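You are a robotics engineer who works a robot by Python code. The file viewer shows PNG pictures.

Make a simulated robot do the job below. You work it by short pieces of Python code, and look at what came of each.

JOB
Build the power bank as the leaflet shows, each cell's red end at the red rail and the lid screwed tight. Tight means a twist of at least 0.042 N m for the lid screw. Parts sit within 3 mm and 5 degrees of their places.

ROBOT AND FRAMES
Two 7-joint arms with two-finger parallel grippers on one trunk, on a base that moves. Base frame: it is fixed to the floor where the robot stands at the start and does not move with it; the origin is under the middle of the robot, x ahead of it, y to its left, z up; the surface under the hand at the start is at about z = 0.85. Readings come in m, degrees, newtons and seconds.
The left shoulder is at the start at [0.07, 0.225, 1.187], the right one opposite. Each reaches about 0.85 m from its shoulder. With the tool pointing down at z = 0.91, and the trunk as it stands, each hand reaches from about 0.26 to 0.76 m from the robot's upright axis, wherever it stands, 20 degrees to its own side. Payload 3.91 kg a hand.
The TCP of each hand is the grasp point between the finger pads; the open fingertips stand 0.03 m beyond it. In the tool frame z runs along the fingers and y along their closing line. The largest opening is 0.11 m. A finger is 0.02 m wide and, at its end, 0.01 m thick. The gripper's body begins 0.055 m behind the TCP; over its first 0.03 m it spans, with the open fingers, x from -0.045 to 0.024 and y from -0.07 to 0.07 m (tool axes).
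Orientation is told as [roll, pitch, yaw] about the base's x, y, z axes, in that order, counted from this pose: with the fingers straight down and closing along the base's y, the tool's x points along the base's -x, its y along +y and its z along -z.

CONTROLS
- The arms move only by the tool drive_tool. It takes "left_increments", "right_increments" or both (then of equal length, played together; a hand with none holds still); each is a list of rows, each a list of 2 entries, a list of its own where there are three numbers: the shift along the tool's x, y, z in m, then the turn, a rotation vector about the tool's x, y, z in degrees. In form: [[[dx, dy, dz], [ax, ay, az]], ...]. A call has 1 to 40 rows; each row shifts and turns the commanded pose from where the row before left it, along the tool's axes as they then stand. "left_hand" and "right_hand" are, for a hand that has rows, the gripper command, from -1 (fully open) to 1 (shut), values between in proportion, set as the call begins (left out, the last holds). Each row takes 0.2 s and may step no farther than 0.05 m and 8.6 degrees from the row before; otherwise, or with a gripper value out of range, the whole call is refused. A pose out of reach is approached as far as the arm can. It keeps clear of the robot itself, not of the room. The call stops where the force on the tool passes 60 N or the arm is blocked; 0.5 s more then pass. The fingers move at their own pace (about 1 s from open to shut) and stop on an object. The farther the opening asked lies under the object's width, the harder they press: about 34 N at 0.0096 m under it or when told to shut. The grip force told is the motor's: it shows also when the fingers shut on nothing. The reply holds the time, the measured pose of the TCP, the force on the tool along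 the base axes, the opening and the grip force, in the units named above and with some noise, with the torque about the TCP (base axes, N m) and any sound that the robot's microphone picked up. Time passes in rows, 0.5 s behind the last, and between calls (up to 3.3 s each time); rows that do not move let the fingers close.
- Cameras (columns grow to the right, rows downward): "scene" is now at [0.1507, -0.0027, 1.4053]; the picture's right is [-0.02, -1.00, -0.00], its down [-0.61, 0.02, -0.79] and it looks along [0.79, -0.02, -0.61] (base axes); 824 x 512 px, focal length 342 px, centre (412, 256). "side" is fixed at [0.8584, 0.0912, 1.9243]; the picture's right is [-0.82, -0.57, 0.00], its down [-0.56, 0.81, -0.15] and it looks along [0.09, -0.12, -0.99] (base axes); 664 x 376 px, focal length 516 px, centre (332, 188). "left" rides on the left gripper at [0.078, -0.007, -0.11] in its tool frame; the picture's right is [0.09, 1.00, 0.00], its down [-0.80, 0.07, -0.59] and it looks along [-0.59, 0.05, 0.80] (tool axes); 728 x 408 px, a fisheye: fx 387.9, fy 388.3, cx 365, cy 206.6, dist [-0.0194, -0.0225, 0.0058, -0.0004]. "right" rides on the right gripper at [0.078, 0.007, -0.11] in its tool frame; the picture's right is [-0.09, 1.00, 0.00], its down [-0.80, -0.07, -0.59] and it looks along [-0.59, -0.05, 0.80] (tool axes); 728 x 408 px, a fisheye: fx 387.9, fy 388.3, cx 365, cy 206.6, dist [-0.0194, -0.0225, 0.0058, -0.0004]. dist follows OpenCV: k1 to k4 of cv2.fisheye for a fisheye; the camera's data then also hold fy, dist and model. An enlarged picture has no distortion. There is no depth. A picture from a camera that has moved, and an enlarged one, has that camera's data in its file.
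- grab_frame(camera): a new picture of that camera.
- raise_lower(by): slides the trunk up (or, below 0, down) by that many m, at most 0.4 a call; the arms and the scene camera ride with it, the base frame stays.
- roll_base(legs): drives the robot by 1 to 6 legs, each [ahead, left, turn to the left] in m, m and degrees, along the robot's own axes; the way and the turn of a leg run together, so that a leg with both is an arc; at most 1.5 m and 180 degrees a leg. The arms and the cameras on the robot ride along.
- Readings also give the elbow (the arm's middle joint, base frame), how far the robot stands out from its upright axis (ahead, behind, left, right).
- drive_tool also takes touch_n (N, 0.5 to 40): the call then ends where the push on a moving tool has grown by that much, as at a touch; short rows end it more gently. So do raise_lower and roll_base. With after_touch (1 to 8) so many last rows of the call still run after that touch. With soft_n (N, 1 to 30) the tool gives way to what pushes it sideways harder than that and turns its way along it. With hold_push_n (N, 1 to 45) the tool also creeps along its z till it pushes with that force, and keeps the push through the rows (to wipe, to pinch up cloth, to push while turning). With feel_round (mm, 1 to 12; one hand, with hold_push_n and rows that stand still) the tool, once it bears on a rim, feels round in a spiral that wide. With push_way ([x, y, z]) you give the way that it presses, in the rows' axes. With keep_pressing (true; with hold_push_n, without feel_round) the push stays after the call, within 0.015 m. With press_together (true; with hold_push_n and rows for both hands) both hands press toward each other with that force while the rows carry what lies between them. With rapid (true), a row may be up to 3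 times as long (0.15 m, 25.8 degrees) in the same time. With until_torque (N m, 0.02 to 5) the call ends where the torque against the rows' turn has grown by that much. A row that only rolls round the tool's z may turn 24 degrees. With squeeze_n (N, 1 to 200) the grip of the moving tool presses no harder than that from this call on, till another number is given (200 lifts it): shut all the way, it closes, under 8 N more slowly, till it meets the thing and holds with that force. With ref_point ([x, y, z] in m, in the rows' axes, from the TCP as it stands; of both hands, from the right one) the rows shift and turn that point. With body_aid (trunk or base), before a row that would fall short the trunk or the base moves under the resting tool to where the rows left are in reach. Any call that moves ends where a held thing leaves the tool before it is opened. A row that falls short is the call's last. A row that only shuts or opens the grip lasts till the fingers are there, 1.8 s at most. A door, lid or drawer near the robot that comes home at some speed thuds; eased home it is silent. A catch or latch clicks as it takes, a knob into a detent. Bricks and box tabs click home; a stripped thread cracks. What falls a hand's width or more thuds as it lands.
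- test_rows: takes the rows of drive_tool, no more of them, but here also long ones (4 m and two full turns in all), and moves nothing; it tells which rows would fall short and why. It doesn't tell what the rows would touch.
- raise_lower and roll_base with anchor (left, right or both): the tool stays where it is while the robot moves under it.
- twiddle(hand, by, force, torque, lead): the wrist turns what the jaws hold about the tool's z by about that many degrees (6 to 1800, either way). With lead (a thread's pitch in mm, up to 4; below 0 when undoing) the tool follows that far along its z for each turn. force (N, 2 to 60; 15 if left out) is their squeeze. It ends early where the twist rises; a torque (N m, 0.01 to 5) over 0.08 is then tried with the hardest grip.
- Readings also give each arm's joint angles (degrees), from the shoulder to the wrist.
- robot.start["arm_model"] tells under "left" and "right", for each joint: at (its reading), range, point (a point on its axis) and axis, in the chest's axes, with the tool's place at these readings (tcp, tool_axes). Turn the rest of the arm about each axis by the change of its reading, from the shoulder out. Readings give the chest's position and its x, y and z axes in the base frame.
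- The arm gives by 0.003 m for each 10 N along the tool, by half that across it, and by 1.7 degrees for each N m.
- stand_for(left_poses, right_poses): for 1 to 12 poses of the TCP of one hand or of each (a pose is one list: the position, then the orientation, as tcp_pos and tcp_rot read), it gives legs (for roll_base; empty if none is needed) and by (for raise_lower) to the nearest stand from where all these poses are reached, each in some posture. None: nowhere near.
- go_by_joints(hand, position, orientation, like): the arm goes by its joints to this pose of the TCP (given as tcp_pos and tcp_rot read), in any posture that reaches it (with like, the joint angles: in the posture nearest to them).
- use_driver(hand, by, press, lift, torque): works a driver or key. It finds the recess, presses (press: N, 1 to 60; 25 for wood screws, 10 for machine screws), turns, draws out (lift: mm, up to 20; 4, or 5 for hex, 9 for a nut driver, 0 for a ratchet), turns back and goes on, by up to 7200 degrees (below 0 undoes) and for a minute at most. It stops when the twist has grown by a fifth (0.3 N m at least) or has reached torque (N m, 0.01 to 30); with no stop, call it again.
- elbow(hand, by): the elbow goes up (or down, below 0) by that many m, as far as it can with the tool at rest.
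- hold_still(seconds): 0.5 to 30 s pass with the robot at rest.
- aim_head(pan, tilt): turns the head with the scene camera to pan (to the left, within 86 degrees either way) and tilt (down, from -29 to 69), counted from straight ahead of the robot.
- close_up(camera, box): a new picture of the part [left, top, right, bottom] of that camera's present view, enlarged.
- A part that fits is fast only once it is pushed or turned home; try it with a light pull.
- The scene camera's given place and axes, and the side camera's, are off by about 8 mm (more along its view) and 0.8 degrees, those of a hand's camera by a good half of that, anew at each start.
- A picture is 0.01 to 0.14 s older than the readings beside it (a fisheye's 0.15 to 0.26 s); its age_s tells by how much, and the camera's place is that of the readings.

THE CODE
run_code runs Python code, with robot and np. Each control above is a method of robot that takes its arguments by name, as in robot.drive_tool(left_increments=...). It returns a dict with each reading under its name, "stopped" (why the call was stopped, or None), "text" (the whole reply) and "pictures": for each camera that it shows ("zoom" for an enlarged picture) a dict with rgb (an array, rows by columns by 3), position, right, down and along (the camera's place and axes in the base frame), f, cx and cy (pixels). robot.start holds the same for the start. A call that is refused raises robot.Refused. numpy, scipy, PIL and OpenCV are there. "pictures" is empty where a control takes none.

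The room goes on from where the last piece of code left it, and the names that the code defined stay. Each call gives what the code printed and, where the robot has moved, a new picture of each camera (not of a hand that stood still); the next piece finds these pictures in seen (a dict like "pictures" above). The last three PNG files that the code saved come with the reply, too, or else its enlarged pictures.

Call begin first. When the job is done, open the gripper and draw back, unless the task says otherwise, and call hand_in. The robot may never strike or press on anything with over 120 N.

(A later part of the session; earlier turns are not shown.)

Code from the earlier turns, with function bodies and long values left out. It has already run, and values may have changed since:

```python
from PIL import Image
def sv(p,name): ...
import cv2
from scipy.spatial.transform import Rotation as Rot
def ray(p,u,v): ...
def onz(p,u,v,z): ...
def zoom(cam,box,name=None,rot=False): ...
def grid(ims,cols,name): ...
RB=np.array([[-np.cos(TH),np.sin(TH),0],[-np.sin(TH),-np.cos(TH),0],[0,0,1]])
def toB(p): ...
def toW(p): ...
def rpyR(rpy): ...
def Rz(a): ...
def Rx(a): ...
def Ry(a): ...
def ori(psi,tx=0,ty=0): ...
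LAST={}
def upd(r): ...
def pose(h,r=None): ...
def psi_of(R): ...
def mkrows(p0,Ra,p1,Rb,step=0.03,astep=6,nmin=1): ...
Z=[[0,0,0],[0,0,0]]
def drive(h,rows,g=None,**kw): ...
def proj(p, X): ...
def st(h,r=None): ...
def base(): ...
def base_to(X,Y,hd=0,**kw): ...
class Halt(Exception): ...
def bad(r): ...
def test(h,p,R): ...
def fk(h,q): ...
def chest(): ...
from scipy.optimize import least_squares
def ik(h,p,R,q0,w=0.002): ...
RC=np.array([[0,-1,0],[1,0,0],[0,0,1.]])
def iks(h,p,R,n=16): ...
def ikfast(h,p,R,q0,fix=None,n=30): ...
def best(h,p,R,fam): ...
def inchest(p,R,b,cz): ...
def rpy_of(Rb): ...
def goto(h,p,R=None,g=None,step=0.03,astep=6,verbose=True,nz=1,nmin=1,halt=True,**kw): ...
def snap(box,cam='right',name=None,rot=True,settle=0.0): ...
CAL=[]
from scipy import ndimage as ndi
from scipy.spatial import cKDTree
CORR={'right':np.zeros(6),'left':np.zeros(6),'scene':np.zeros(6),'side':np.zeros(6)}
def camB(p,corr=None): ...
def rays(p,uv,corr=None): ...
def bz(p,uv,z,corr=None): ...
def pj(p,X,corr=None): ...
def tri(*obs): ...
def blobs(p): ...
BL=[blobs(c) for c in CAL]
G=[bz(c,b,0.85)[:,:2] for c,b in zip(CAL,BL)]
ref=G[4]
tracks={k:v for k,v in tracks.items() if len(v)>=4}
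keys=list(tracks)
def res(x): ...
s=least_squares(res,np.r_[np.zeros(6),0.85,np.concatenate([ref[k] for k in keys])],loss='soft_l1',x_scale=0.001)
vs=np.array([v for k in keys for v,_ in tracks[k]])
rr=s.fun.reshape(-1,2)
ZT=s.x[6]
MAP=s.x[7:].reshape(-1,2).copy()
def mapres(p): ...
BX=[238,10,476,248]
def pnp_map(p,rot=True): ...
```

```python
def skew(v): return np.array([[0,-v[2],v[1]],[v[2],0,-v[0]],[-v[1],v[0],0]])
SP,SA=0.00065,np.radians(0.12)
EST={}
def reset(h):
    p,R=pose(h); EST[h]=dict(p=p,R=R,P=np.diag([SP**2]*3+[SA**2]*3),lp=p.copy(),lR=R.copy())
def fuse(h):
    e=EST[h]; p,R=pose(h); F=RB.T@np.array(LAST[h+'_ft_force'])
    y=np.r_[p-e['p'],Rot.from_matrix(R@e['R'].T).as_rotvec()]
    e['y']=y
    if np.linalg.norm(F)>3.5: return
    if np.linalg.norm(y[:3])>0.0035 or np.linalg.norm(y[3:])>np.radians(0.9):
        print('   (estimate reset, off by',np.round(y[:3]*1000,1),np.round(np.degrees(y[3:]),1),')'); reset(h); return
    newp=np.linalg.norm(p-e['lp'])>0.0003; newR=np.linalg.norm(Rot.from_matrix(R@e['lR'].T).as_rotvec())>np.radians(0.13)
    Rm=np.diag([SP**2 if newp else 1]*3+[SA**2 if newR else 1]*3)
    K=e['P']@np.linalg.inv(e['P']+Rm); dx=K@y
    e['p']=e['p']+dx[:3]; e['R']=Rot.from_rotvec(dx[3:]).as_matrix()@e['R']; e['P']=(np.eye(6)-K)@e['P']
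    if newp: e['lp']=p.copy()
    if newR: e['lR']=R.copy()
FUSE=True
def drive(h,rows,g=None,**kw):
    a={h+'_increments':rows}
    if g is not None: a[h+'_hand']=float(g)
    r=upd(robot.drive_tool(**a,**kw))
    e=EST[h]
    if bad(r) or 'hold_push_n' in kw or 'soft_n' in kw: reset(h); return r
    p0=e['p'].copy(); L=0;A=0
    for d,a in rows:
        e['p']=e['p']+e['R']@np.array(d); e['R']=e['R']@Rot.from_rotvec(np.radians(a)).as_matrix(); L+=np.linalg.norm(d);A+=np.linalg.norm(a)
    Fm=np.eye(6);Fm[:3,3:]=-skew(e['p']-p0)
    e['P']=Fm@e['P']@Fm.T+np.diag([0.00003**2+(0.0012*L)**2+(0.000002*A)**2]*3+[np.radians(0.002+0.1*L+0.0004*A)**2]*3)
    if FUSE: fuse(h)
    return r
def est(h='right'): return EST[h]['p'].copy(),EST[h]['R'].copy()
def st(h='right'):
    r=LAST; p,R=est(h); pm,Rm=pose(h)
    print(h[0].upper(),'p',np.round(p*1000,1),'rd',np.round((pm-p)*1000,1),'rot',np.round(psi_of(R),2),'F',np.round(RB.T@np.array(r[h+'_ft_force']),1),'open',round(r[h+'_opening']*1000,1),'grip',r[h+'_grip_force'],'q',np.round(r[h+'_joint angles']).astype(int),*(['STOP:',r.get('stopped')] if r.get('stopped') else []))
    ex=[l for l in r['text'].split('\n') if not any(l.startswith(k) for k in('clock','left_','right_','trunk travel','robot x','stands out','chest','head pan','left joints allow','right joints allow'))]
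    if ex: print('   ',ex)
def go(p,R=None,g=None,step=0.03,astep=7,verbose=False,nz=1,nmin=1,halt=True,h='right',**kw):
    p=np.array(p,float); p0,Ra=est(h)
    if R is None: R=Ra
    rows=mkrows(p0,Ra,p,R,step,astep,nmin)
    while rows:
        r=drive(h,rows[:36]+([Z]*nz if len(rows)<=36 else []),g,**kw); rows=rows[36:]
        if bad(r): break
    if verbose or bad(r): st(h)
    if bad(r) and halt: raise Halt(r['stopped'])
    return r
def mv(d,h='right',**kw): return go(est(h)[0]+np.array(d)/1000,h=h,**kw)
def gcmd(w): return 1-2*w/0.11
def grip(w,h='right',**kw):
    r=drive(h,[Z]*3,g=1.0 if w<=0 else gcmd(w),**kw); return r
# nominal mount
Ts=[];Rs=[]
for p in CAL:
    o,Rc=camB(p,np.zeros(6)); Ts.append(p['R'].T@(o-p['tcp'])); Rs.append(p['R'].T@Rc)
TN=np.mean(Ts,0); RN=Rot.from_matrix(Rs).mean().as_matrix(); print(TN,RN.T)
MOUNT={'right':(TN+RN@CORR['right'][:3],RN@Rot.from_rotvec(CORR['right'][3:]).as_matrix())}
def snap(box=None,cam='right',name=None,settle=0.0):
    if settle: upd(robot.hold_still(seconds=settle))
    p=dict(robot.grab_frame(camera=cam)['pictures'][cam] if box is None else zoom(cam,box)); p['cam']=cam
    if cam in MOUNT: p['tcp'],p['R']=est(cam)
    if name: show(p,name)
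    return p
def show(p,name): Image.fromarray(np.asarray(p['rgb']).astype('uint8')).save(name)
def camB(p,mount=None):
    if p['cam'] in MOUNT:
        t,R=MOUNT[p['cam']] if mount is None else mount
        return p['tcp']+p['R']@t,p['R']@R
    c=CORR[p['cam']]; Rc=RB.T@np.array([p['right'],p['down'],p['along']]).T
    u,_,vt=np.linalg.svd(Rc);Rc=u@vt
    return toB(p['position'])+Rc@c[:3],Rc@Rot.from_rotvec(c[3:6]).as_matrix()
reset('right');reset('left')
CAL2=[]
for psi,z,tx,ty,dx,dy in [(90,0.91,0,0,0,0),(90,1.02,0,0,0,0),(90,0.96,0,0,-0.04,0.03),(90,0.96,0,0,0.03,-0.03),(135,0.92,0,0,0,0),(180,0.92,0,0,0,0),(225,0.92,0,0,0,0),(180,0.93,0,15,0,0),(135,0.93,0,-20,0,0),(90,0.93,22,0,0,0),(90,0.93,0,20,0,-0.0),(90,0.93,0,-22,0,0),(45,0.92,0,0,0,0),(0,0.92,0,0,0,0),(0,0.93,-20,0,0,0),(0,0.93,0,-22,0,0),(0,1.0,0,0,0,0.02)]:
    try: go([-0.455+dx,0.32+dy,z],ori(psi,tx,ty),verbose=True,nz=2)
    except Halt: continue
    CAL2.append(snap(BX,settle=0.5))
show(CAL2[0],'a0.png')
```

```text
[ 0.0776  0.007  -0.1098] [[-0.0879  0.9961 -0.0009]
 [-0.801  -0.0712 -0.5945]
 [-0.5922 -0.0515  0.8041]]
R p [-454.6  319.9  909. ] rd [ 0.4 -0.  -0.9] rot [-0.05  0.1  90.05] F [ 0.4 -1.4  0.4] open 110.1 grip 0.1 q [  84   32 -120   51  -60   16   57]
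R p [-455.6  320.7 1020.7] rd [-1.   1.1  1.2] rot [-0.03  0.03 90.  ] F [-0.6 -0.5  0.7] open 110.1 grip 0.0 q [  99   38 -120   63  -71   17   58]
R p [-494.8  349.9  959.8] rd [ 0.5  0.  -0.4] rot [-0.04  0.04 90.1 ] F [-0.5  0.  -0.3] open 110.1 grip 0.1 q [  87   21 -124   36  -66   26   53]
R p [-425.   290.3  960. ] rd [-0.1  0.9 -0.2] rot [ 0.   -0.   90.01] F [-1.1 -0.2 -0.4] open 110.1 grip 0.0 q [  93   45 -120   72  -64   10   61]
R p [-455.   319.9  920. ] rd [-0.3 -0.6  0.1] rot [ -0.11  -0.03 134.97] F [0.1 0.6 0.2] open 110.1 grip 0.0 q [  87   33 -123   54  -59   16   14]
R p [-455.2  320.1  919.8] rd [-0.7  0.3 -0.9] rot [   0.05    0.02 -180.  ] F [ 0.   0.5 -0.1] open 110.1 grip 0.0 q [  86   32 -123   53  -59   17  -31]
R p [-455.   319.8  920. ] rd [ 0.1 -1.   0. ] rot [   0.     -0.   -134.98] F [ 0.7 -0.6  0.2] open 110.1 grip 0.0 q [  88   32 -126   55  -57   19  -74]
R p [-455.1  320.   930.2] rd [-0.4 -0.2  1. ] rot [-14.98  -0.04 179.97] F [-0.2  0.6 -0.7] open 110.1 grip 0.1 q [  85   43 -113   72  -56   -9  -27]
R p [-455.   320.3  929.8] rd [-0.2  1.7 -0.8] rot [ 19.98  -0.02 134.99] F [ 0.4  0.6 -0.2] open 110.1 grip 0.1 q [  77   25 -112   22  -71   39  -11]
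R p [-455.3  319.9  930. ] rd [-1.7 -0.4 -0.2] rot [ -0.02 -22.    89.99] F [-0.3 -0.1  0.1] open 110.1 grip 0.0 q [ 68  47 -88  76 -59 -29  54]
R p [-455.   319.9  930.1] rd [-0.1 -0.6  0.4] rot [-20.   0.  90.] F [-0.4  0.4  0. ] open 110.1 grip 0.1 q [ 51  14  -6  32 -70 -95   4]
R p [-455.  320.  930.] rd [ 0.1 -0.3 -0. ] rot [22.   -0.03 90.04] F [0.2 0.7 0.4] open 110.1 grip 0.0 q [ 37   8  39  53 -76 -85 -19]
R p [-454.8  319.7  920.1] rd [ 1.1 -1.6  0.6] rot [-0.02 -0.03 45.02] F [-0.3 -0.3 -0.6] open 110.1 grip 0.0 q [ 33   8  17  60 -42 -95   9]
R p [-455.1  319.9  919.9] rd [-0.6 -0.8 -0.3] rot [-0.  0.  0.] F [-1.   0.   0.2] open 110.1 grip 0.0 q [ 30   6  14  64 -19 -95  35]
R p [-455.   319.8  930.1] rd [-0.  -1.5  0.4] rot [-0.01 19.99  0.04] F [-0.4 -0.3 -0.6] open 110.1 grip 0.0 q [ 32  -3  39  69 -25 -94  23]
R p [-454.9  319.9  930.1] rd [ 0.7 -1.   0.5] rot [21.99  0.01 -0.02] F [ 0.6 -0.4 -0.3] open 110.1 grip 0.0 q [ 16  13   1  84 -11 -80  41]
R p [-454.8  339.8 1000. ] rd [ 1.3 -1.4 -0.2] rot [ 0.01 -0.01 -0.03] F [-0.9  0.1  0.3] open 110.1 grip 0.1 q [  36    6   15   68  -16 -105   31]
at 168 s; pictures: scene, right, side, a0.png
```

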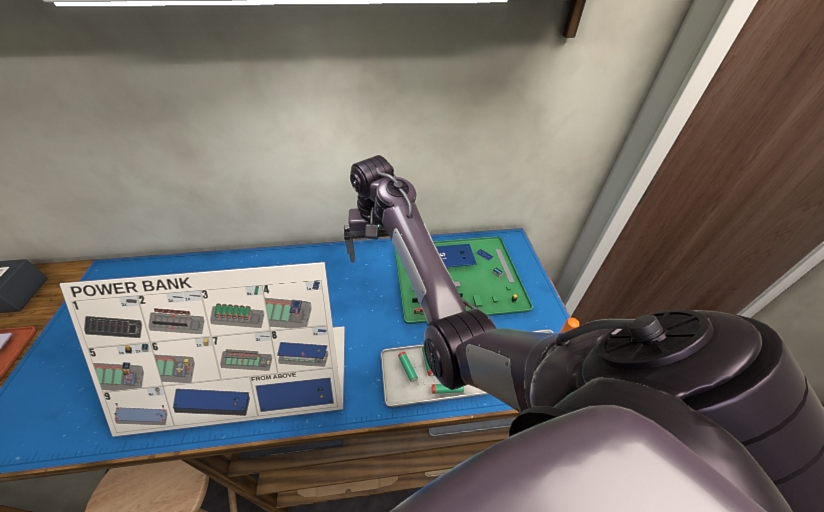

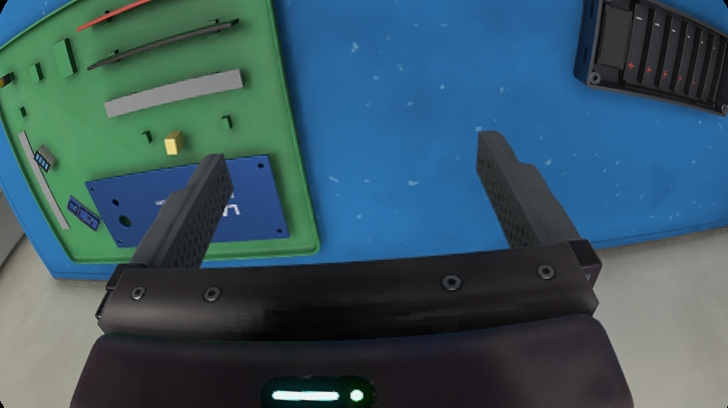

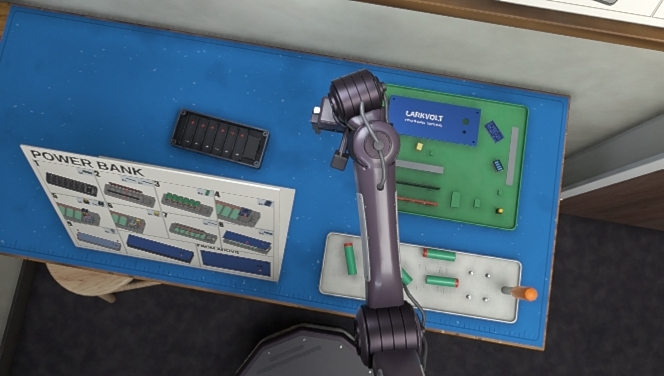

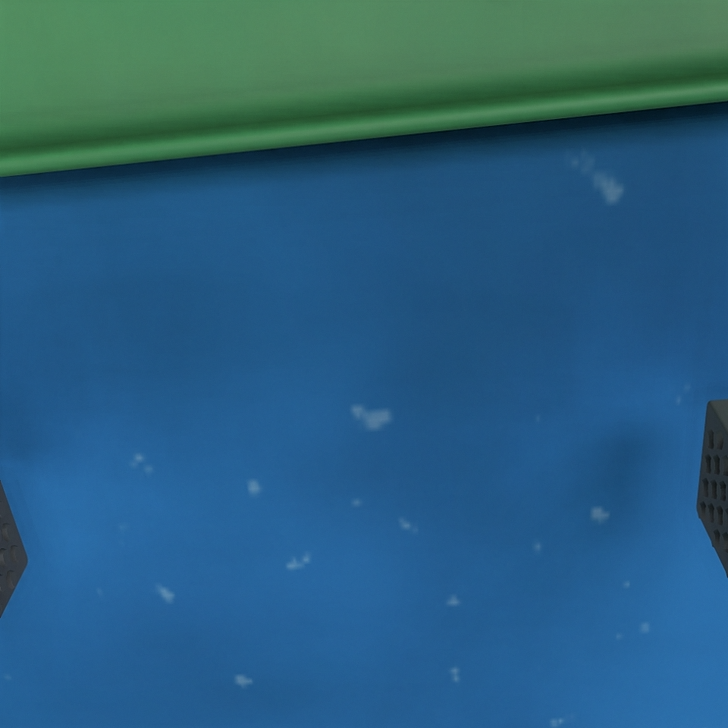

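```python
BL=[blobs(c) for c in CAL2]
tracks={}
T=cKDTree(MAP)
for k,(c,b) in enumerate(zip(CAL2,BL)):
    g=bz(c,b,ZT)[:,:2]
    D=(MAP[None]-g[:,None]).reshape(-1,2); D=D[np.linalg.norm(D,axis=1)<0.008]
    sc=[(T.query(g+d)[0]<0.001).sum() for d in D]; d=D[np.argmax(sc)]
    dd,ii=T.query(g+d)
    for j in np.nonzero(dd<0.001)[0]: tracks.setdefault(ii[j],[]).append((k,b[j]))
keys=[k for k in tracks if len(tracks[k])>=4]; NV=len(CAL2); NK=len(keys)
obsv=[[] for _ in range(NV)]
for n,k in enumerate(keys):
    for v,uv in tracks[k]: obsv[v].append((n,*uv))
obsv=[np.array(o) for o in obsv]
def mount_of(x): return TN+RN@x[:3],RN@Rot.from_rotvec(x[3:6]).as_matrix()
def res(x):
    m=mount_of(x); X=np.c_[x[7:7+2*NK].reshape(-1,2),np.full(NK,x[6])]; dv=x[7+2*NK:].reshape(NV,6); o=[]
    for v in range(NV):
        p=dict(CAL2[v]); p['tcp']=p['tcp']+dv[v,:3]; p['R']=Rot.from_rotvec(dv[v,3:]).as_matrix()@p['R']
        o.append(((pj(p,X[obsv[v][:,0].astype(int)],m)-obsv[v][:,1:])/0.5).ravel())
    o.append((dv/np.array([0.0004]*3+[np.radians(0.08)]*3)).ravel())
    return np.concatenate(o)
s=least_squares(res,np.r_[CORR['right'],ZT,MAP[keys].ravel(),np.zeros(6*NV)],loss='soft_l1',x_scale=0.001)
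print(s.x[:3]*1000,np.degrees(s.x[3:6]),s.x[6],np.sqrt(np.mean(s.fun**2)))
C=np.linalg.inv(s.jac.T@s.jac); sd=np.sqrt(np.diag(C))[:7]; print('sd',sd[:3]*1000,np.degrees(sd[3:6]),sd[6]*1000)
dv=s.x[7+2*NK:].reshape(NV,6); print(np.round(np.c_[dv[:,:3]*1000,np.degrees(dv[:,3:])],2))
MOUNT['right']=mount_of(s.x); ZT=s.x[6]; MAP=s.x[7:7+2*NK].reshape(-1,2).copy(); print(MOUNT['right'])
print(toB(LAST['right_elbow']))
r=upd(robot.elbow(hand='right',by=0.3)); st(); print(toB(LAST['right_elbow']))
```

```text
[ 4.9152  0.655  -7.3278] [0.2567 0.3083 0.02  ] 0.8530536024827065 0.905113267552462
sd [0.3575 0.4675 0.8282] [0.0469 0.1196 0.1424] 0.77980206363404
[[-0.09  0.11 -0.77  0.02 -0.    0.12]
 [-0.13  0.51 -0.07  0.05  0.01  0.13]
 [-0.54  0.1  -0.3   0.01  0.    0.06]
 [-0.06  0.24 -0.14  0.01 -0.01  0.12]
 [-0.1   0.2  -0.09  0.04 -0.03 -0.11]
 [ 0.13 -0.38 -0.06 -0.04 -0.04 -0.2 ]
 [ 0.53  0.6   0.25  0.03 -0.03 -0.18]
 [ 0.18 -0.2   0.63 -0.03  0.01 -0.05]
 [-0.75  1.62 -0.52  0.03 -0.03 -0.1 ]
 [-0.42  0.04 -0.27 -0.08  0.01 -0.04]
 [ 0.68 -0.36 -0.1  -0.01 -0.02  0.01]
 [ 0.16 -0.42 -0.54  0.07 -0.03  0.04]
 [ 0.14 -0.39  0.65  0.    0.    0.08]
 [-0.32 -0.07  0.58  0.02  0.01  0.05]
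 [-0.4   0.01  0.33  0.01 -0.01  0.12]
 [ 0.33 -0.43  0.96  0.04  0.07 -0.12]
 [ 1.09 -0.02  0.06  0.01 -0.03 -0.06]]
(array([ 0.0809,  0.0123, -0.1161]), array([[-0.085 , -0.8036, -0.5891],
       [ 0.9964, -0.0718, -0.0458],
       [-0.0054, -0.5908,  0.8068]]))
[-0.3441  0.0009  1.1218]
R p [-454.8  339.8 1000. ] rd [1.1 0.9 0.8] rot [ 0.01 -0.01 -0.03] F [ 0.5  0.6 -0.2] open 110.1 grip 0.0 q [  49    7   32   48  -79 -110   83]
    ['right hand out of reach, approached as far as the arm can: row 1']
[-0.3595  0.0436  1.167 ]
at 170 s; pictures: scene, side
```

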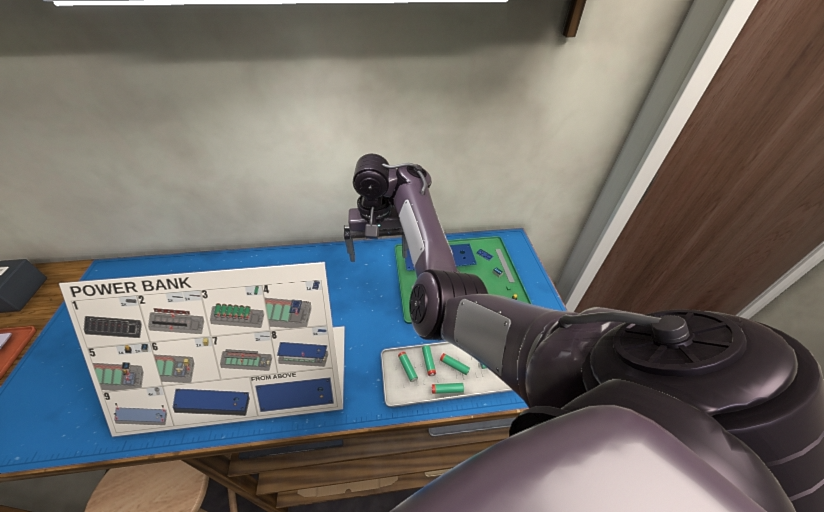

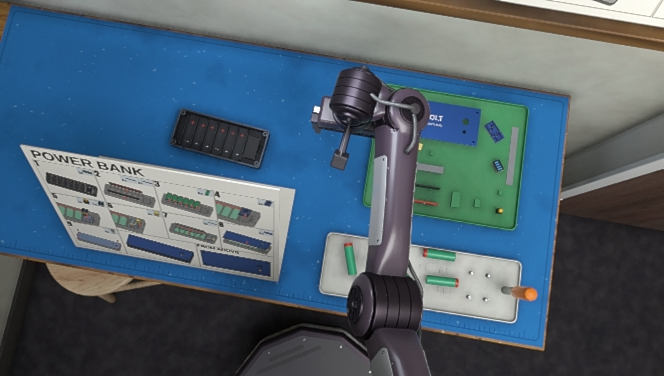

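```python
_base_to=base_to
def base_to(X,Y,hd=0,**kw):
    r=_base_to(X,Y,hd,**kw); upd(robot.hold_still(seconds=1.5)); reset('right'); reset('left'); return r
base_to(-0.30,-0.80,10); st()
cp,cR=chest()
pc=np.array([0.50,-0.36,-0.30]); Rc=RC.T@ori(10)
m,q,e=best('right',pc,Rc,'up'); print(m,q,e, cp+cR@pc)
r=upd(robot.go_by_joints(hand='right',position=toW(cp+cR@pc).tolist(),orientation=rpy_of(cR@Rc).tolist(),like=q.tolist())); reset('right'); st()
```

```text
base [-0.377 -0.821 10.   ] None chest z 1.3467
R p [-140.7 -163.7  999.6] rd [0. 0. 0.] rot [  0.1  -0.1 -22.2] F [0.4 1.  0. ] open 110.1 grip 0.0 q [  49    7   32   48  -79 -110   83]
15.0 [ 113.2669   52.9856 -132.       89.7123  -67.2034   14.0134  114.3937] [ 0.2469 -0.4554  0.0651] [-0.111  -0.2638  1.0448]
R p [-110.8 -264.9 1044. ] rd [0. 0. 0.] rot [-0.2  0.1 19.7] F [-0.8  0.   0.8] open 110.1 grip 0.1 q [ 110   56 -126   90  -71   11  113]
at 180 s; pictures: scene, right, left, side
```

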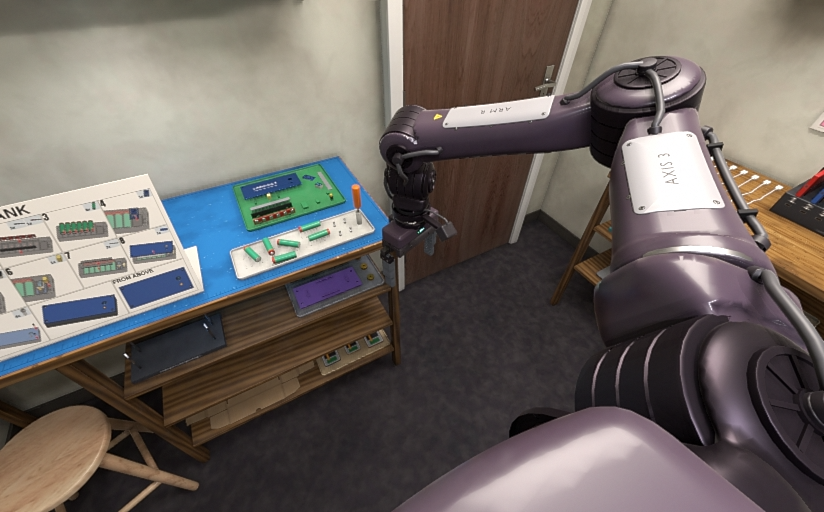

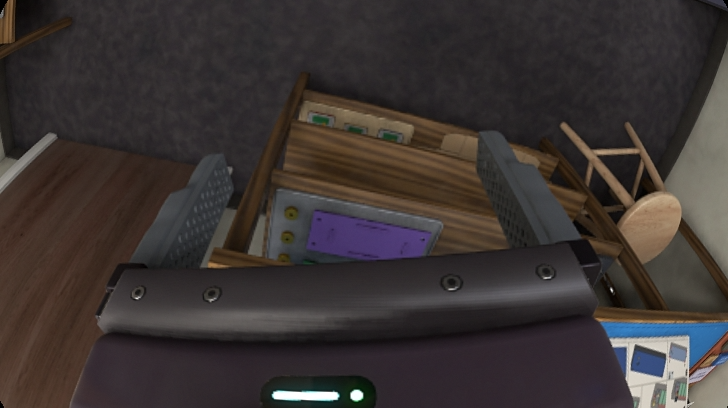

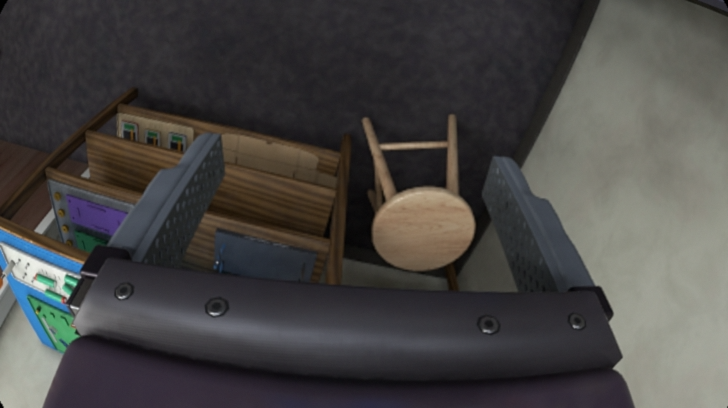

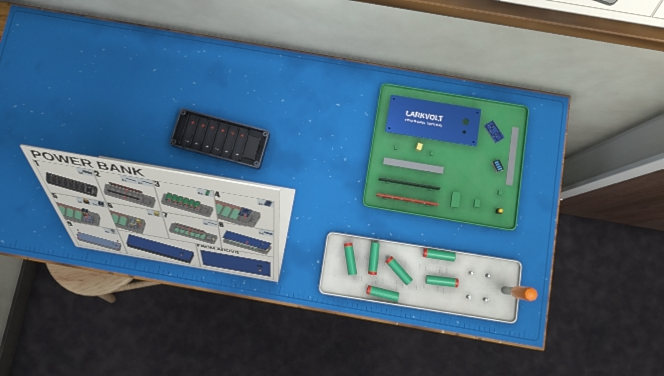

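```python
base_to(*base()[:2],38); st()
mv([110,-30,-10],R=ori(30),verbose=True)
base_to(-0.44,-0.35,38); st()
go([-0.45,0.32,0.96],ori(90),verbose=True)
FI={}
for w in(0.05,0.02,0.0):
    grip(w); upd(robot.hold_still(seconds=1)); FI[w]=snap([290,100,410,220]); FI[w]['open']=LAST['right_opening']; print(w,LAST['right_opening'])
grip(0.05)
def tool2px(p,X): return pj(p,p['tcp']+np.atleast_2d(X)@p['R'].T)
ims=[]
for w in(0.02,0.0):
    p=FI[w]; im=np.clip(p['rgb'].astype(float)*1.8,0,255).astype('uint8').copy(); o=p['open']/2
    for sy in(-1,1):
        q=tool2px(p,[[0.01,sy*o,0.0],[0.01,sy*o,0.03],[-0.01,sy*o,0.03],[-0.01,sy*o,0.0]]); cv2.polylines(im,[np.round(q).astype(np.int32)],True,(255,0,0),1)
        q=tool2px(p,[[0.01,sy*o,0.03],[0.01,sy*(o+0.01),0.03],[0.01,sy*(o+0.01),0.0]]); cv2.polylines(im,[np.round(q).astype(np.int32)],False,(255,255,0),1)
    ims.append(im)
grid(ims,2,'a0.png')
```

```text
base [-0.379 -0.823 37.9  ] None chest z 1.3464
R p [-409.5 -203.6 1045.3] rd [0. 0. 0.] rot [-0.2  0.1 48.1] F [-0.2 -0.6 -0.1] open 110.1 grip 0.1 q [ 110   56 -126   90  -71   11  113]
R p [-299.4 -233.  1033.8] rd [ 0.2  0.7 -1.4] rot [-0.07  0.03 29.97] F [ 0.4 -0.5  0.5] open 110.1 grip 0.0 q [ 113   78 -126  103  -76    2  122]
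base [-0.441 -0.352 38.5  ] None chest z 1.3462
R p [-357.9  242.2 1032.1] rd [0. 0. 0.] rot [-0.2  0.1 29.9] F [-0.1  0.   0.2] open 110.1 grip 0.0 q [ 113   78 -126  103  -76    2  122]
R p [-450.4  319.4  960.4] rd [-0.1 -0.4  0.3] rot [ 0.12  0.05 90.07] F [-0.7 -0.1  0.2] open 110.1 grip 0.1 q [  98   51 -127   75  -61   13   63]
0.05 0.0501
0.02 0.0203
0.0 0.0001
at 201 s; pictures: scene, right, left, side, a0.png
```

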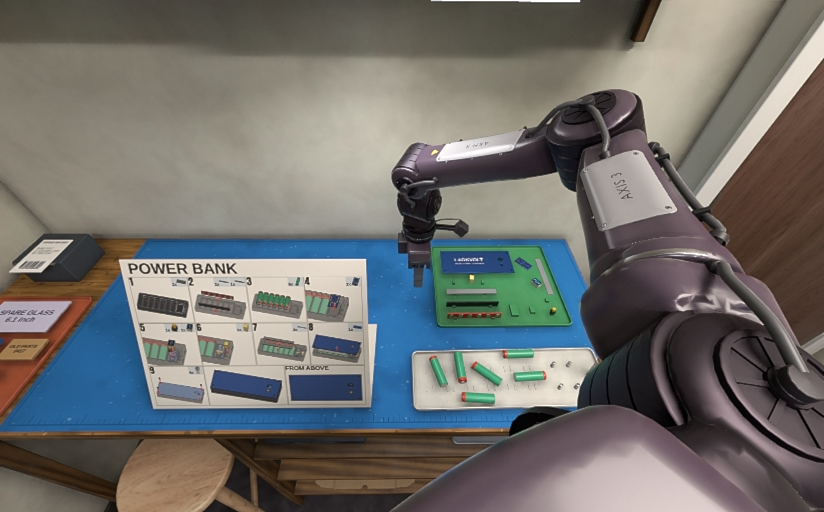

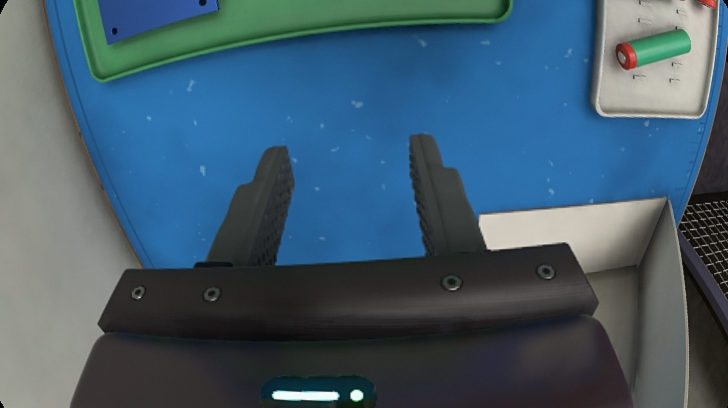

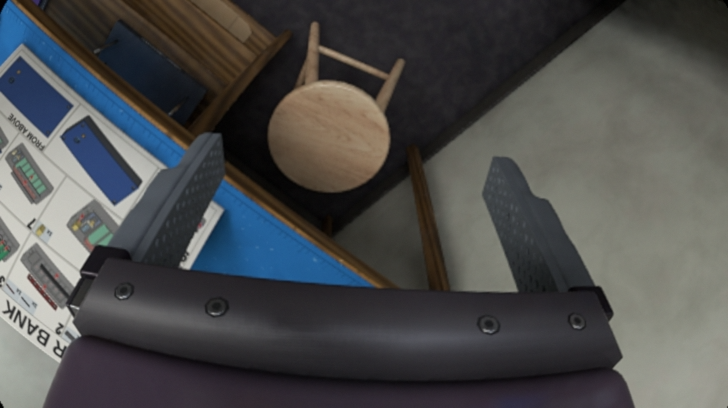

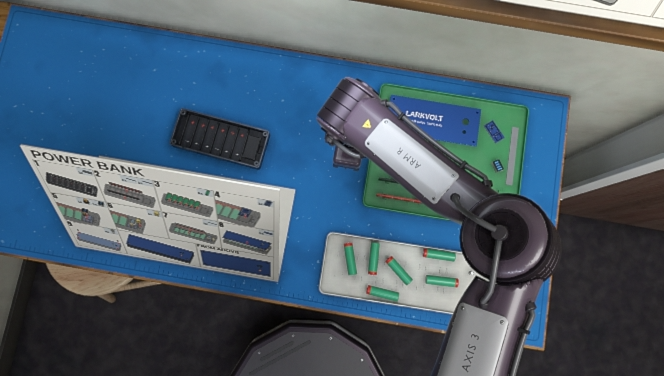

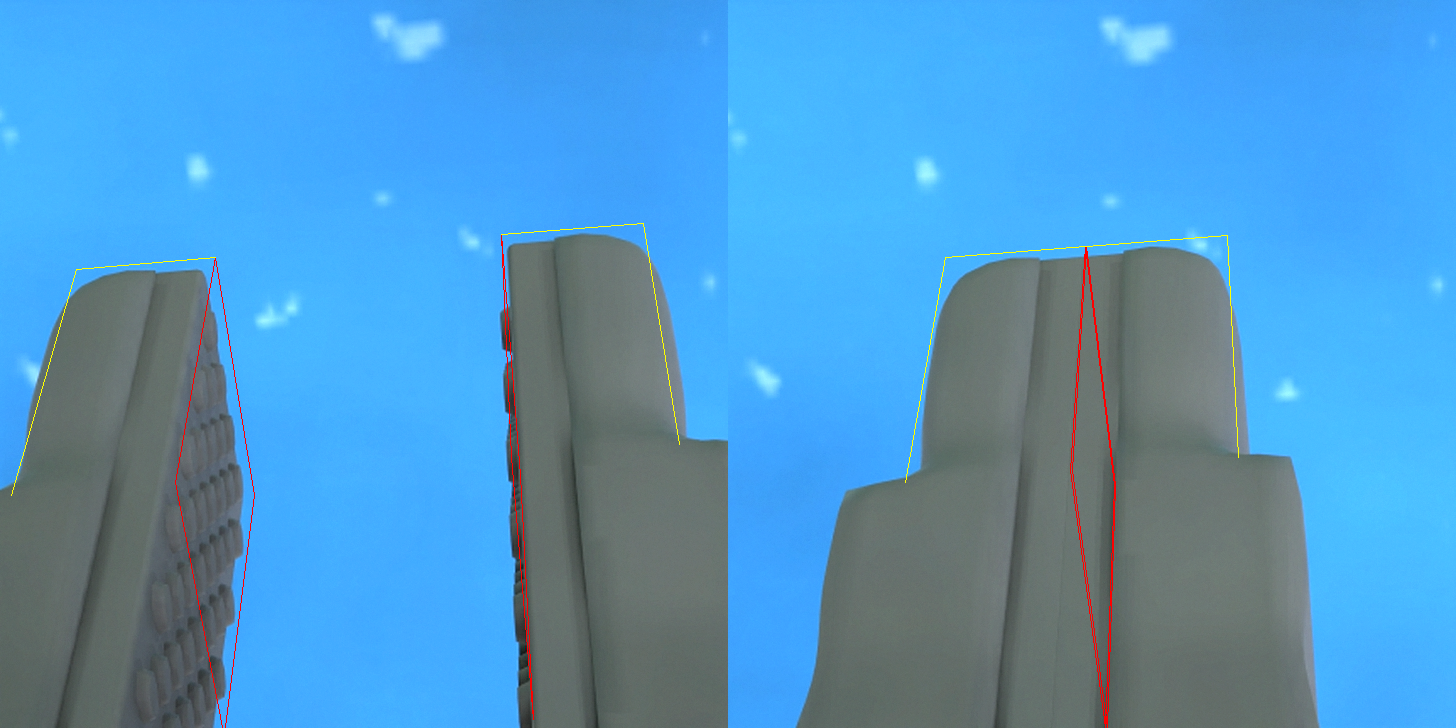

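```python
grip(0.11)
sc=snap(None,'scene'); sd_=snap(None,'side')
print('leaf TR',tri((sc,(367,259)),(sd_,(282,187))),'TL',tri((sc,(119,259)),(sd_,(21,146))))
print('driver top',tri((dict(robot.start['pictures']['scene'],cam='scene'),(448,301)),(sd_,(531,294))))
def armpts():
    cp,cR=chest(); p,R,pts,_=fk('right',LAST['right_joint angles']); return np.array([cp+cR@x for x in pts])
def clear():
    A=armpts(); e=toB(LAST['right_elbow']); p,R=est()
    segs=[(A[1],e,0.06),(e,A[4],0.045),(A[4],A[5],0.05),(A[5],p-R[:,2]*0.09,0.05)]
    S=[(a+(b-a)*t,r) for a,b,r in segs for t in np.linspace(0,1,12)]
    S+=[(p+R@np.array(v),r) for v,r in [((0.085,0.01,-0.12),0.03),((0,0.07,-0.08),0.035),((0,-0.07,-0.08),0.035)]]
    LFP=np.array([[x,0.02+(0.17-0.02)*t,0.853+(1.14-0.853)*t] for x in np.linspace(-0.96,-0.535,20) for t in np.linspace(0,1,15)])
    DR=np.array([[-0.075,0.10,z] for z in np.linspace(0.86,1.02,8)])
    return [round(min(np.linalg.norm(O_-c,axis=1).min()-r for c,r in S),3) for O_ in(LFP,DR)]
go([-0.56,0.33,0.97],ori(90),verbose=True); print(clear())
c1=snap([235,10,475,250],name='a0.png',settle=0.5)
```

```text
leaf TR (array([-0.5466,  0.1906,  1.1326]), array([4.04, 4.04])) TL (array([-0.9579,  0.1828,  1.139 ]), array([3.48, 3.48]))
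driver top (array([-0.0947,  0.0973,  1.0058]), array([1.15, 1.15]))
R p [-560.3  330.3  970.1] rd [-1.5  1.5  0.6] rot [ 0.01 -0.   89.99] F [ 0.6 -0.3 -0.1] open 110.1 grip 0.0 q [  93   31 -123   54  -65   20   65]
[np.float64(0.087), np.float64(0.359)]
at 205 s; pictures: scene, right, side, a0.png
```

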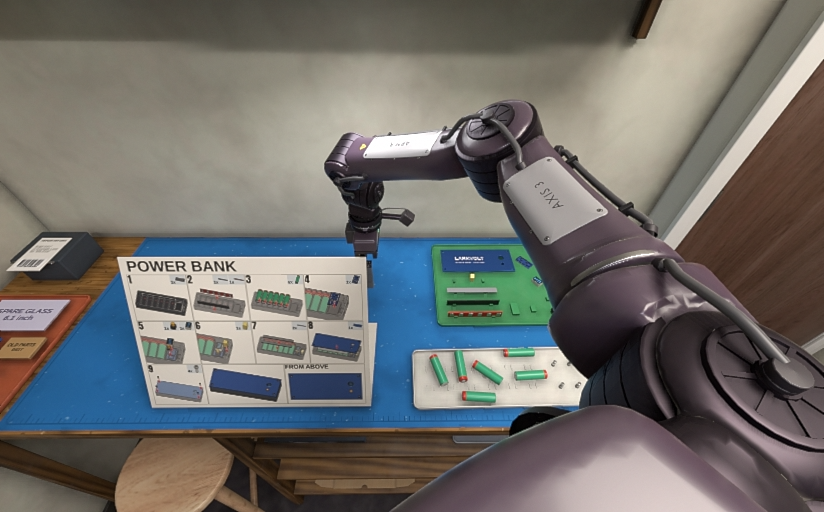

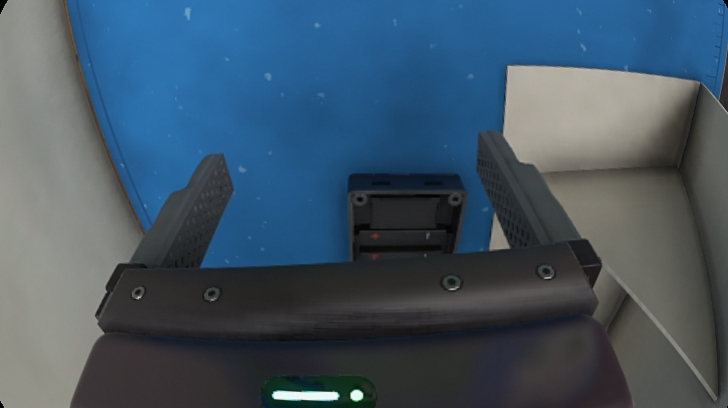

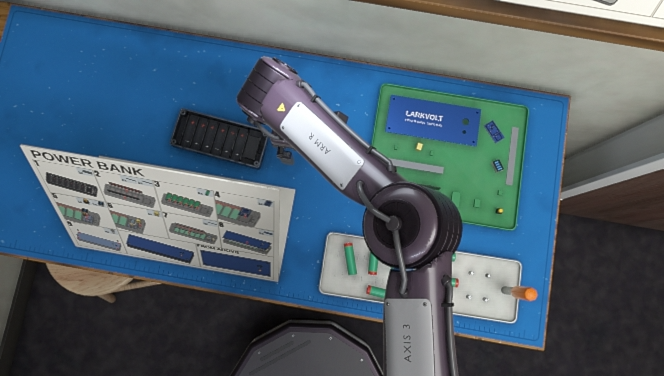

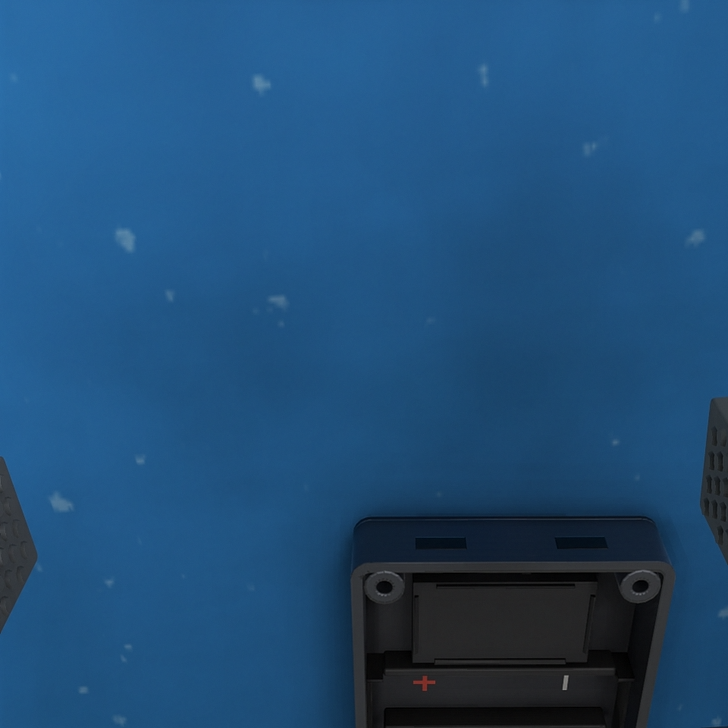

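```python
print(bz(c1,(384,586),0.877),bz(c1,(640,586),0.877),bz(c1,(365,518),ZT),bz(c1,(645,518),ZT))
print(bz(seen['right']|dict(cam='right',tcp=c1['tcp'],R=c1['R']),(508,66),ZT))
go([-0.63,0.325,0.96],ori(90),verbose=True); print(clear())
c2=snap([260,40,490,270],name='a0.png',settle=0.5)
sz=snap([160,95,280,180],'side',name='a1.png')
```

```text
[-0.6263  0.3327  0.877 ] [-0.632   0.2687  0.877 ] [-0.6206  0.3374  0.8531] [-0.6272  0.2629  0.8531]
[-0.5468  0.2307  0.8531]
R p [-630.3  324.7  959.8] rd [-1.8 -1.1 -0.9] rot [-0.01  0.   90.02] F [0.5 0.6 0.4] open 110.1 grip 0.0 q [  87   15 -125   35  -65   26   65]
[np.float64(0.084), np.float64(0.386)]
at 208 s; pictures: scene, right, side, a0.png, a1.png
```

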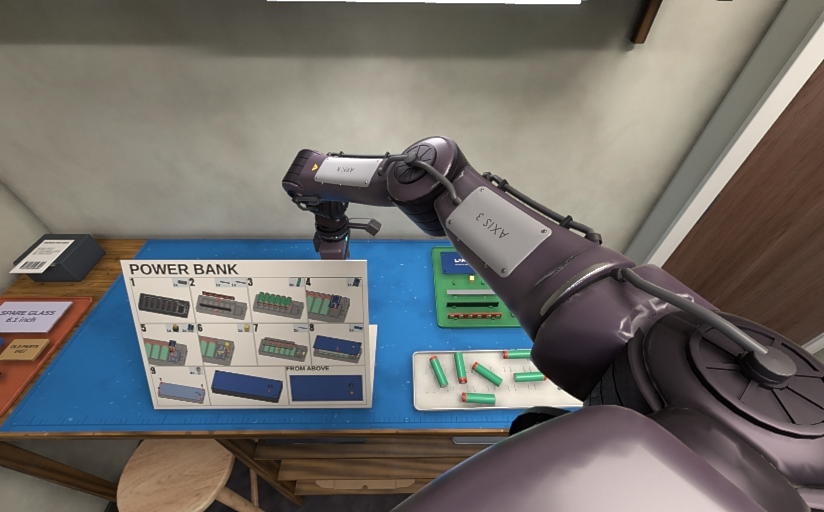

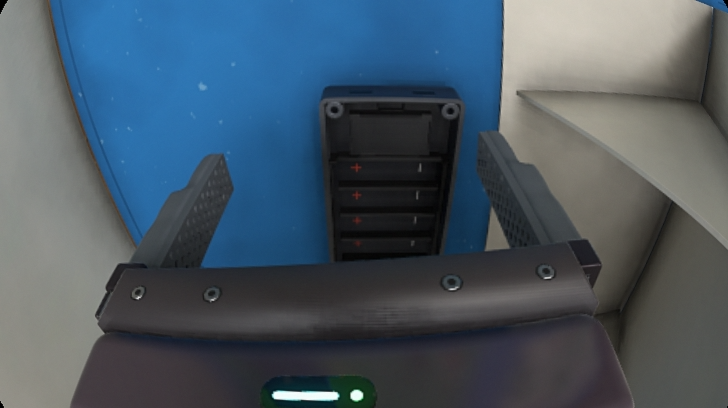

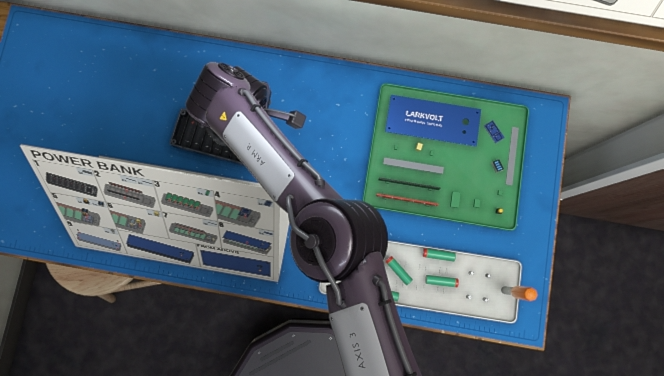

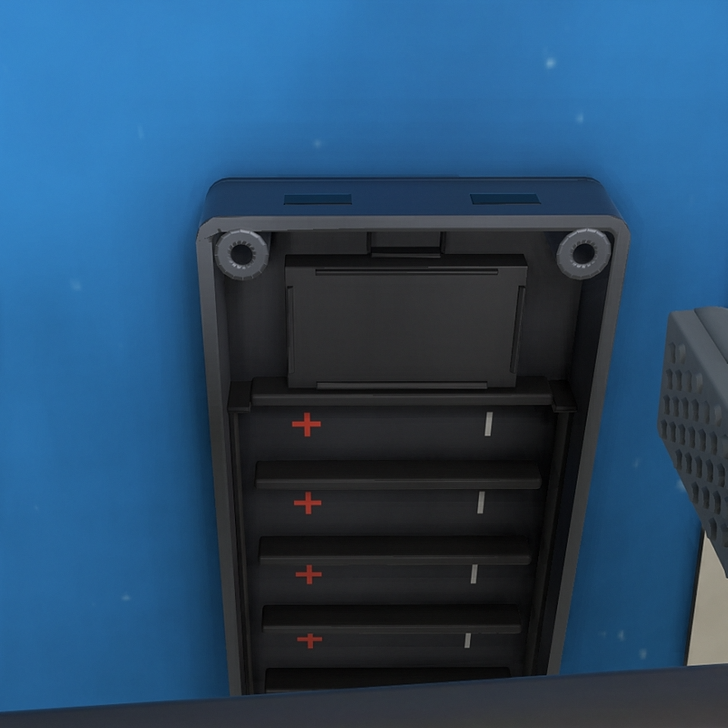

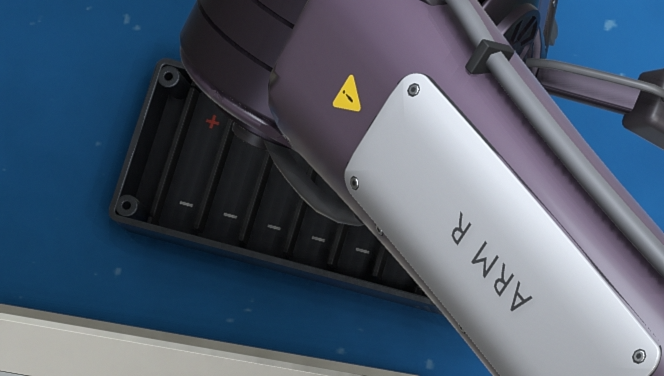

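```python
h1=tri((c1,(384,586.5)),(c2,(241.5,254)));h2=tri((c1,(640,586.5)),(c2,(583,253)));print(h1,h2)
print('plus',tri((c1,(424,683)),(c2,(306,424))),'minus',tri((c1,(566,683)),(c2,(488,424))))
zt=h1[0][2]
for uv in[(197,238),(230,692),(631,235),(561,674),(215,217),(615,215)]: print(uv,bz(c2,uv,zt))
print(bz(sz,(170,76),zt),bz(sz,(126,205),zt))
for b,cz in [((-0.44,-0.35,38),1.346),((-0.50,-0.33,40),1.32),((-0.50,-0.33,40),1.30)]:
    print(b,cz,[ (int(m),None if q is None else int(q[3])) for m,q,e in [best('right',*inchest(v,ori(90),b,cz),'up') for v in ([-0.69,0.305,0.888],[-0.60,0.37,0.89],[-0.28,0.43,0.89],[-0.16,0.42,0.89],[-0.33,0.05,0.89],[-0.33,0.05,0.96],[-0.09,0.1,1.04])]])
```

```text
(array([-0.6291,  0.334 ,  0.8736]), array([1.1, 1.1])) (array([-0.6351,  0.2688,  0.873 ]), array([1.01, 1.01]))
plus (array([-0.679 ,  0.3268,  0.8542]), array([1.09, 1.09])) minus (array([-0.6834,  0.2845,  0.8532]), array([1.18, 1.18]))
(197, 238) [-0.6255  0.3431  0.8736]
(230, 692) [-0.7442  0.3533  0.8736]
(631, 235) [-0.632   0.261   0.8736]
(561, 674) [-0.7455  0.2699  0.8736]
(215, 217) [-0.6217  0.3391  0.8736]
(615, 215) [-0.6278  0.2643  0.8736]
[-0.8083  0.3476  0.8736] [-0.8154  0.2824  0.8736]
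(-0.44, -0.35, 38) 1.346 [(-99, None), (-99, None), (0, 14), (0, 12), (20, 123), (10, 133), (5, 116)]
(-0.5, -0.33, 40) 1.32 [(23, 43), (23, 37), (24, 26), (10, 12), (13, 130), (4, 139), (-99, None)]
(-0.5, -0.33, 40) 1.3 [(22, 47), (21, 41), (23, 31), (15, 18), (10, 133), (1, 142), (-99, None)]
at 208 s; pictures: none, as the robot has not moved
```

```python
def chs():
    cp,cR=chest(); return np.round(cp*1000,1),np.round(Rot.from_matrix(cR@RC.T).as_euler('xyz',degrees=True),2),LAST['robot x, y, heading']
def mapres(p):
    b=blobs(p); g=bz(p,b,ZT)[:,:2]; T=cKDTree(MAP)
    D=(MAP[None]-g[:,None]).reshape(-1,2); D=D[np.linalg.norm(D,axis=1)<0.006]
    if len(D)==0: return None
    sc=[(T.query(g+d)[0]<0.0008).sum() for d in D]; d=D[np.argmax(sc)]
    dd,ii=T.query(g+d); ok=dd<0.0008
    return np.round(np.median(MAP[ii[ok]]-g[ok],axis=0)*1000,2),int(ok.sum())
print(chs(),mapres(c1))
for tgt in([-0.53,0.33,0.96],[-0.46,0.32,0.95],[-0.52,0.33,0.96],[-0.46,0.32,0.95],[-0.42,0.30,0.95],[-0.46,0.32,0.95],[-0.46,0.32,0.92]):
    go(tgt,ori(90),verbose=True)
    for k in range(2):
        p=snap(BX,settle=0.5 if k==0 else 2); print('    ',np.round((pose('right')[0]-est()[0])*1000,1),mapres(p),chs())
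show(p,'a0.png')
```

```text
(array([-444.6, -342.4, 1343.1]), array([-0.25, -0.05, 38.17]), [0.6709, 0.4833, -26.5]) (array([-0.4,  2.8]), 3)
   (estimate reset, off by [ 2.6 -1.3  2.4] [ 0.  -0.3  0.2] )
R p [-527.4  328.7  962.4] rd [0. 0. 0.] rot [-0.3  0.  90.2] F [-0.6 -0.3 -0.4] open 110.1 grip 0.1 q [  91   38 -120   60  -65   15   63]
     [0.1 0.2 0.3] (array([0.49, 1.29]), 11) (array([-443.7, -342.2, 1343.1]), array([-0.24, -0.01, 38.17]), [0.6709, 0.4833, -26.5])
     [0.1 0.2 0.3] (array([0.32, 1.38]), 11) (array([-443.7, -342.2, 1343.1]), array([-0.23, -0.01, 38.17]), [0.6709, 0.4833, -26.5])
   (estimate reset, off by [-0.5  3.  -3.1] [ 0.   0.1 -0.3] )
R p [-460.5  323.   946.9] rd [0. 0. 0.] rot [ 0.1  0.  89.7] F [-0.1 -0.3 -0.1] open 110.1 grip 0.1 q [  94   49 -124   70  -61   12   63]
     [-0.2 -0.1 -0.2] (array([-0.77,  0.31]), 16) (array([-442.2, -343.4, 1340.6]), array([-0.22,  0.  , 38.17]), [0.6709, 0.4833, -26.5])
     [-0.1 -0.  -0.2] (array([-0.77,  0.28]), 16) (array([-442.2, -343.4, 1340.6]), array([-0.22,  0.  , 38.17]), [0.6709, 0.4833, -26.5])
R p [-520.7  330.3  960.5] rd [-0.7  0.3  0.5] rot [ 0.06  0.   90.05] F [0.3 0.6 0. ] open 110.1 grip 0.0 q [  93   39 -122   61  -64   16   64]
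     [-0.9  0.4  0.5] (array([-1.21, -0.1 ]), 12) (array([-442.9, -341.9, 1339.8]), array([-0.23, -0.01, 38.17]), [0.6709, 0.4833, -26.5])
     [-0.8  0.5  0.5] (array([-1.05, -0.16]), 12) (array([-442.8, -341.9, 1339.8]), array([-0.23, -0.01, 38.17]), [0.6709, 0.4833, -26.5])
R p [-460.9  320.1  949.8] rd [-1.7  0.2 -0.3] rot [ 0.01 -0.   90.  ] F [-1.  -0.1  0.1] open 110.1 grip 0.0 q [  93   50 -122   71  -62   11   62]
     [-1.2  0.1 -0.2] (array([-0.89, -0.66]), 16) (array([-442.5, -342.3, 1340.3]), array([-0.22,  0.01, 38.17]), [0.6709, 0.4833, -26.5])
     [-1.3  0.1 -0.3] (array([-0.97, -0.6 ]), 16) (array([-442.6, -342.3, 1340.3]), array([-0.22,  0.  , 38.17]), [0.6709, 0.4833, -26.5])
R p [-419.9  299.6  949.9] rd [ 0.4 -1.1 -0.2] rot [ 0.   -0.   89.98] F [ 0.2 -0.6  1.1] open 110.1 grip 0.0 q [  96   58 -124   81  -61    8   62]
     [ 0.3 -0.8 -0.2] (array([-0.36, -0.78]), 14) (array([-444. , -343. , 1342.2]), array([-0.22,  0.  , 38.17]), [0.6709, 0.4833, -26.5])
     [ 0.5 -1.  -0.1] (array([-0.34, -0.87]), 14) (array([-443.8, -343.1, 1342.2]), array([-0.21,  0.01, 38.17]), [0.6709, 0.4833, -26.5])
R p [-460.2  320.   949.8] rd [-0.7 -0.  -0.9] rot [ 0.  0. 90.] F [-1.1 -0.6  0.3] open 110.1 grip 0.0 q [  93   50 -122   72  -62   11   62]
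     [-0.5 -0.3 -0.8] (array([-0.47, -1.32]), 16) (array([-443.8, -343.2, 1342.2]), array([-0.21,  0.  , 38.17]), [0.6709, 0.4833, -26.5])
     [-0.2 -0.3 -0.7] (array([-0.13, -1.33]), 16) (array([-444. , -343. , 1342.2]), array([-0.22,  0.  , 38.17]), [0.6709, 0.4833, -26.5])
R p [-459.8  319.6  919.9] rd [ 0.8 -1.7 -0.4] rot [-0.01  0.02 90.  ] F [-0.4  0.3  0. ] open 110.1 grip 0.1 q [  89   48 -122   69  -58   11   62]
     [ 0.5 -1.6 -0.3] (array([-0.14, -1.71]), 15) (array([-444.2, -342.8, 1342.2]), array([-0.23,  0.  , 38.17]), [0.6709, 0.4833, -26.5])
     [ 0.6 -1.8 -0.1] (array([-0.07, -1.85]), 15) (array([-444. , -343. , 1342.2]), array([-0.22,  0.  , 38.17]), [0.6709, 0.4833, -26.5])
at 235 s; pictures: scene, right, side, a0.png
```

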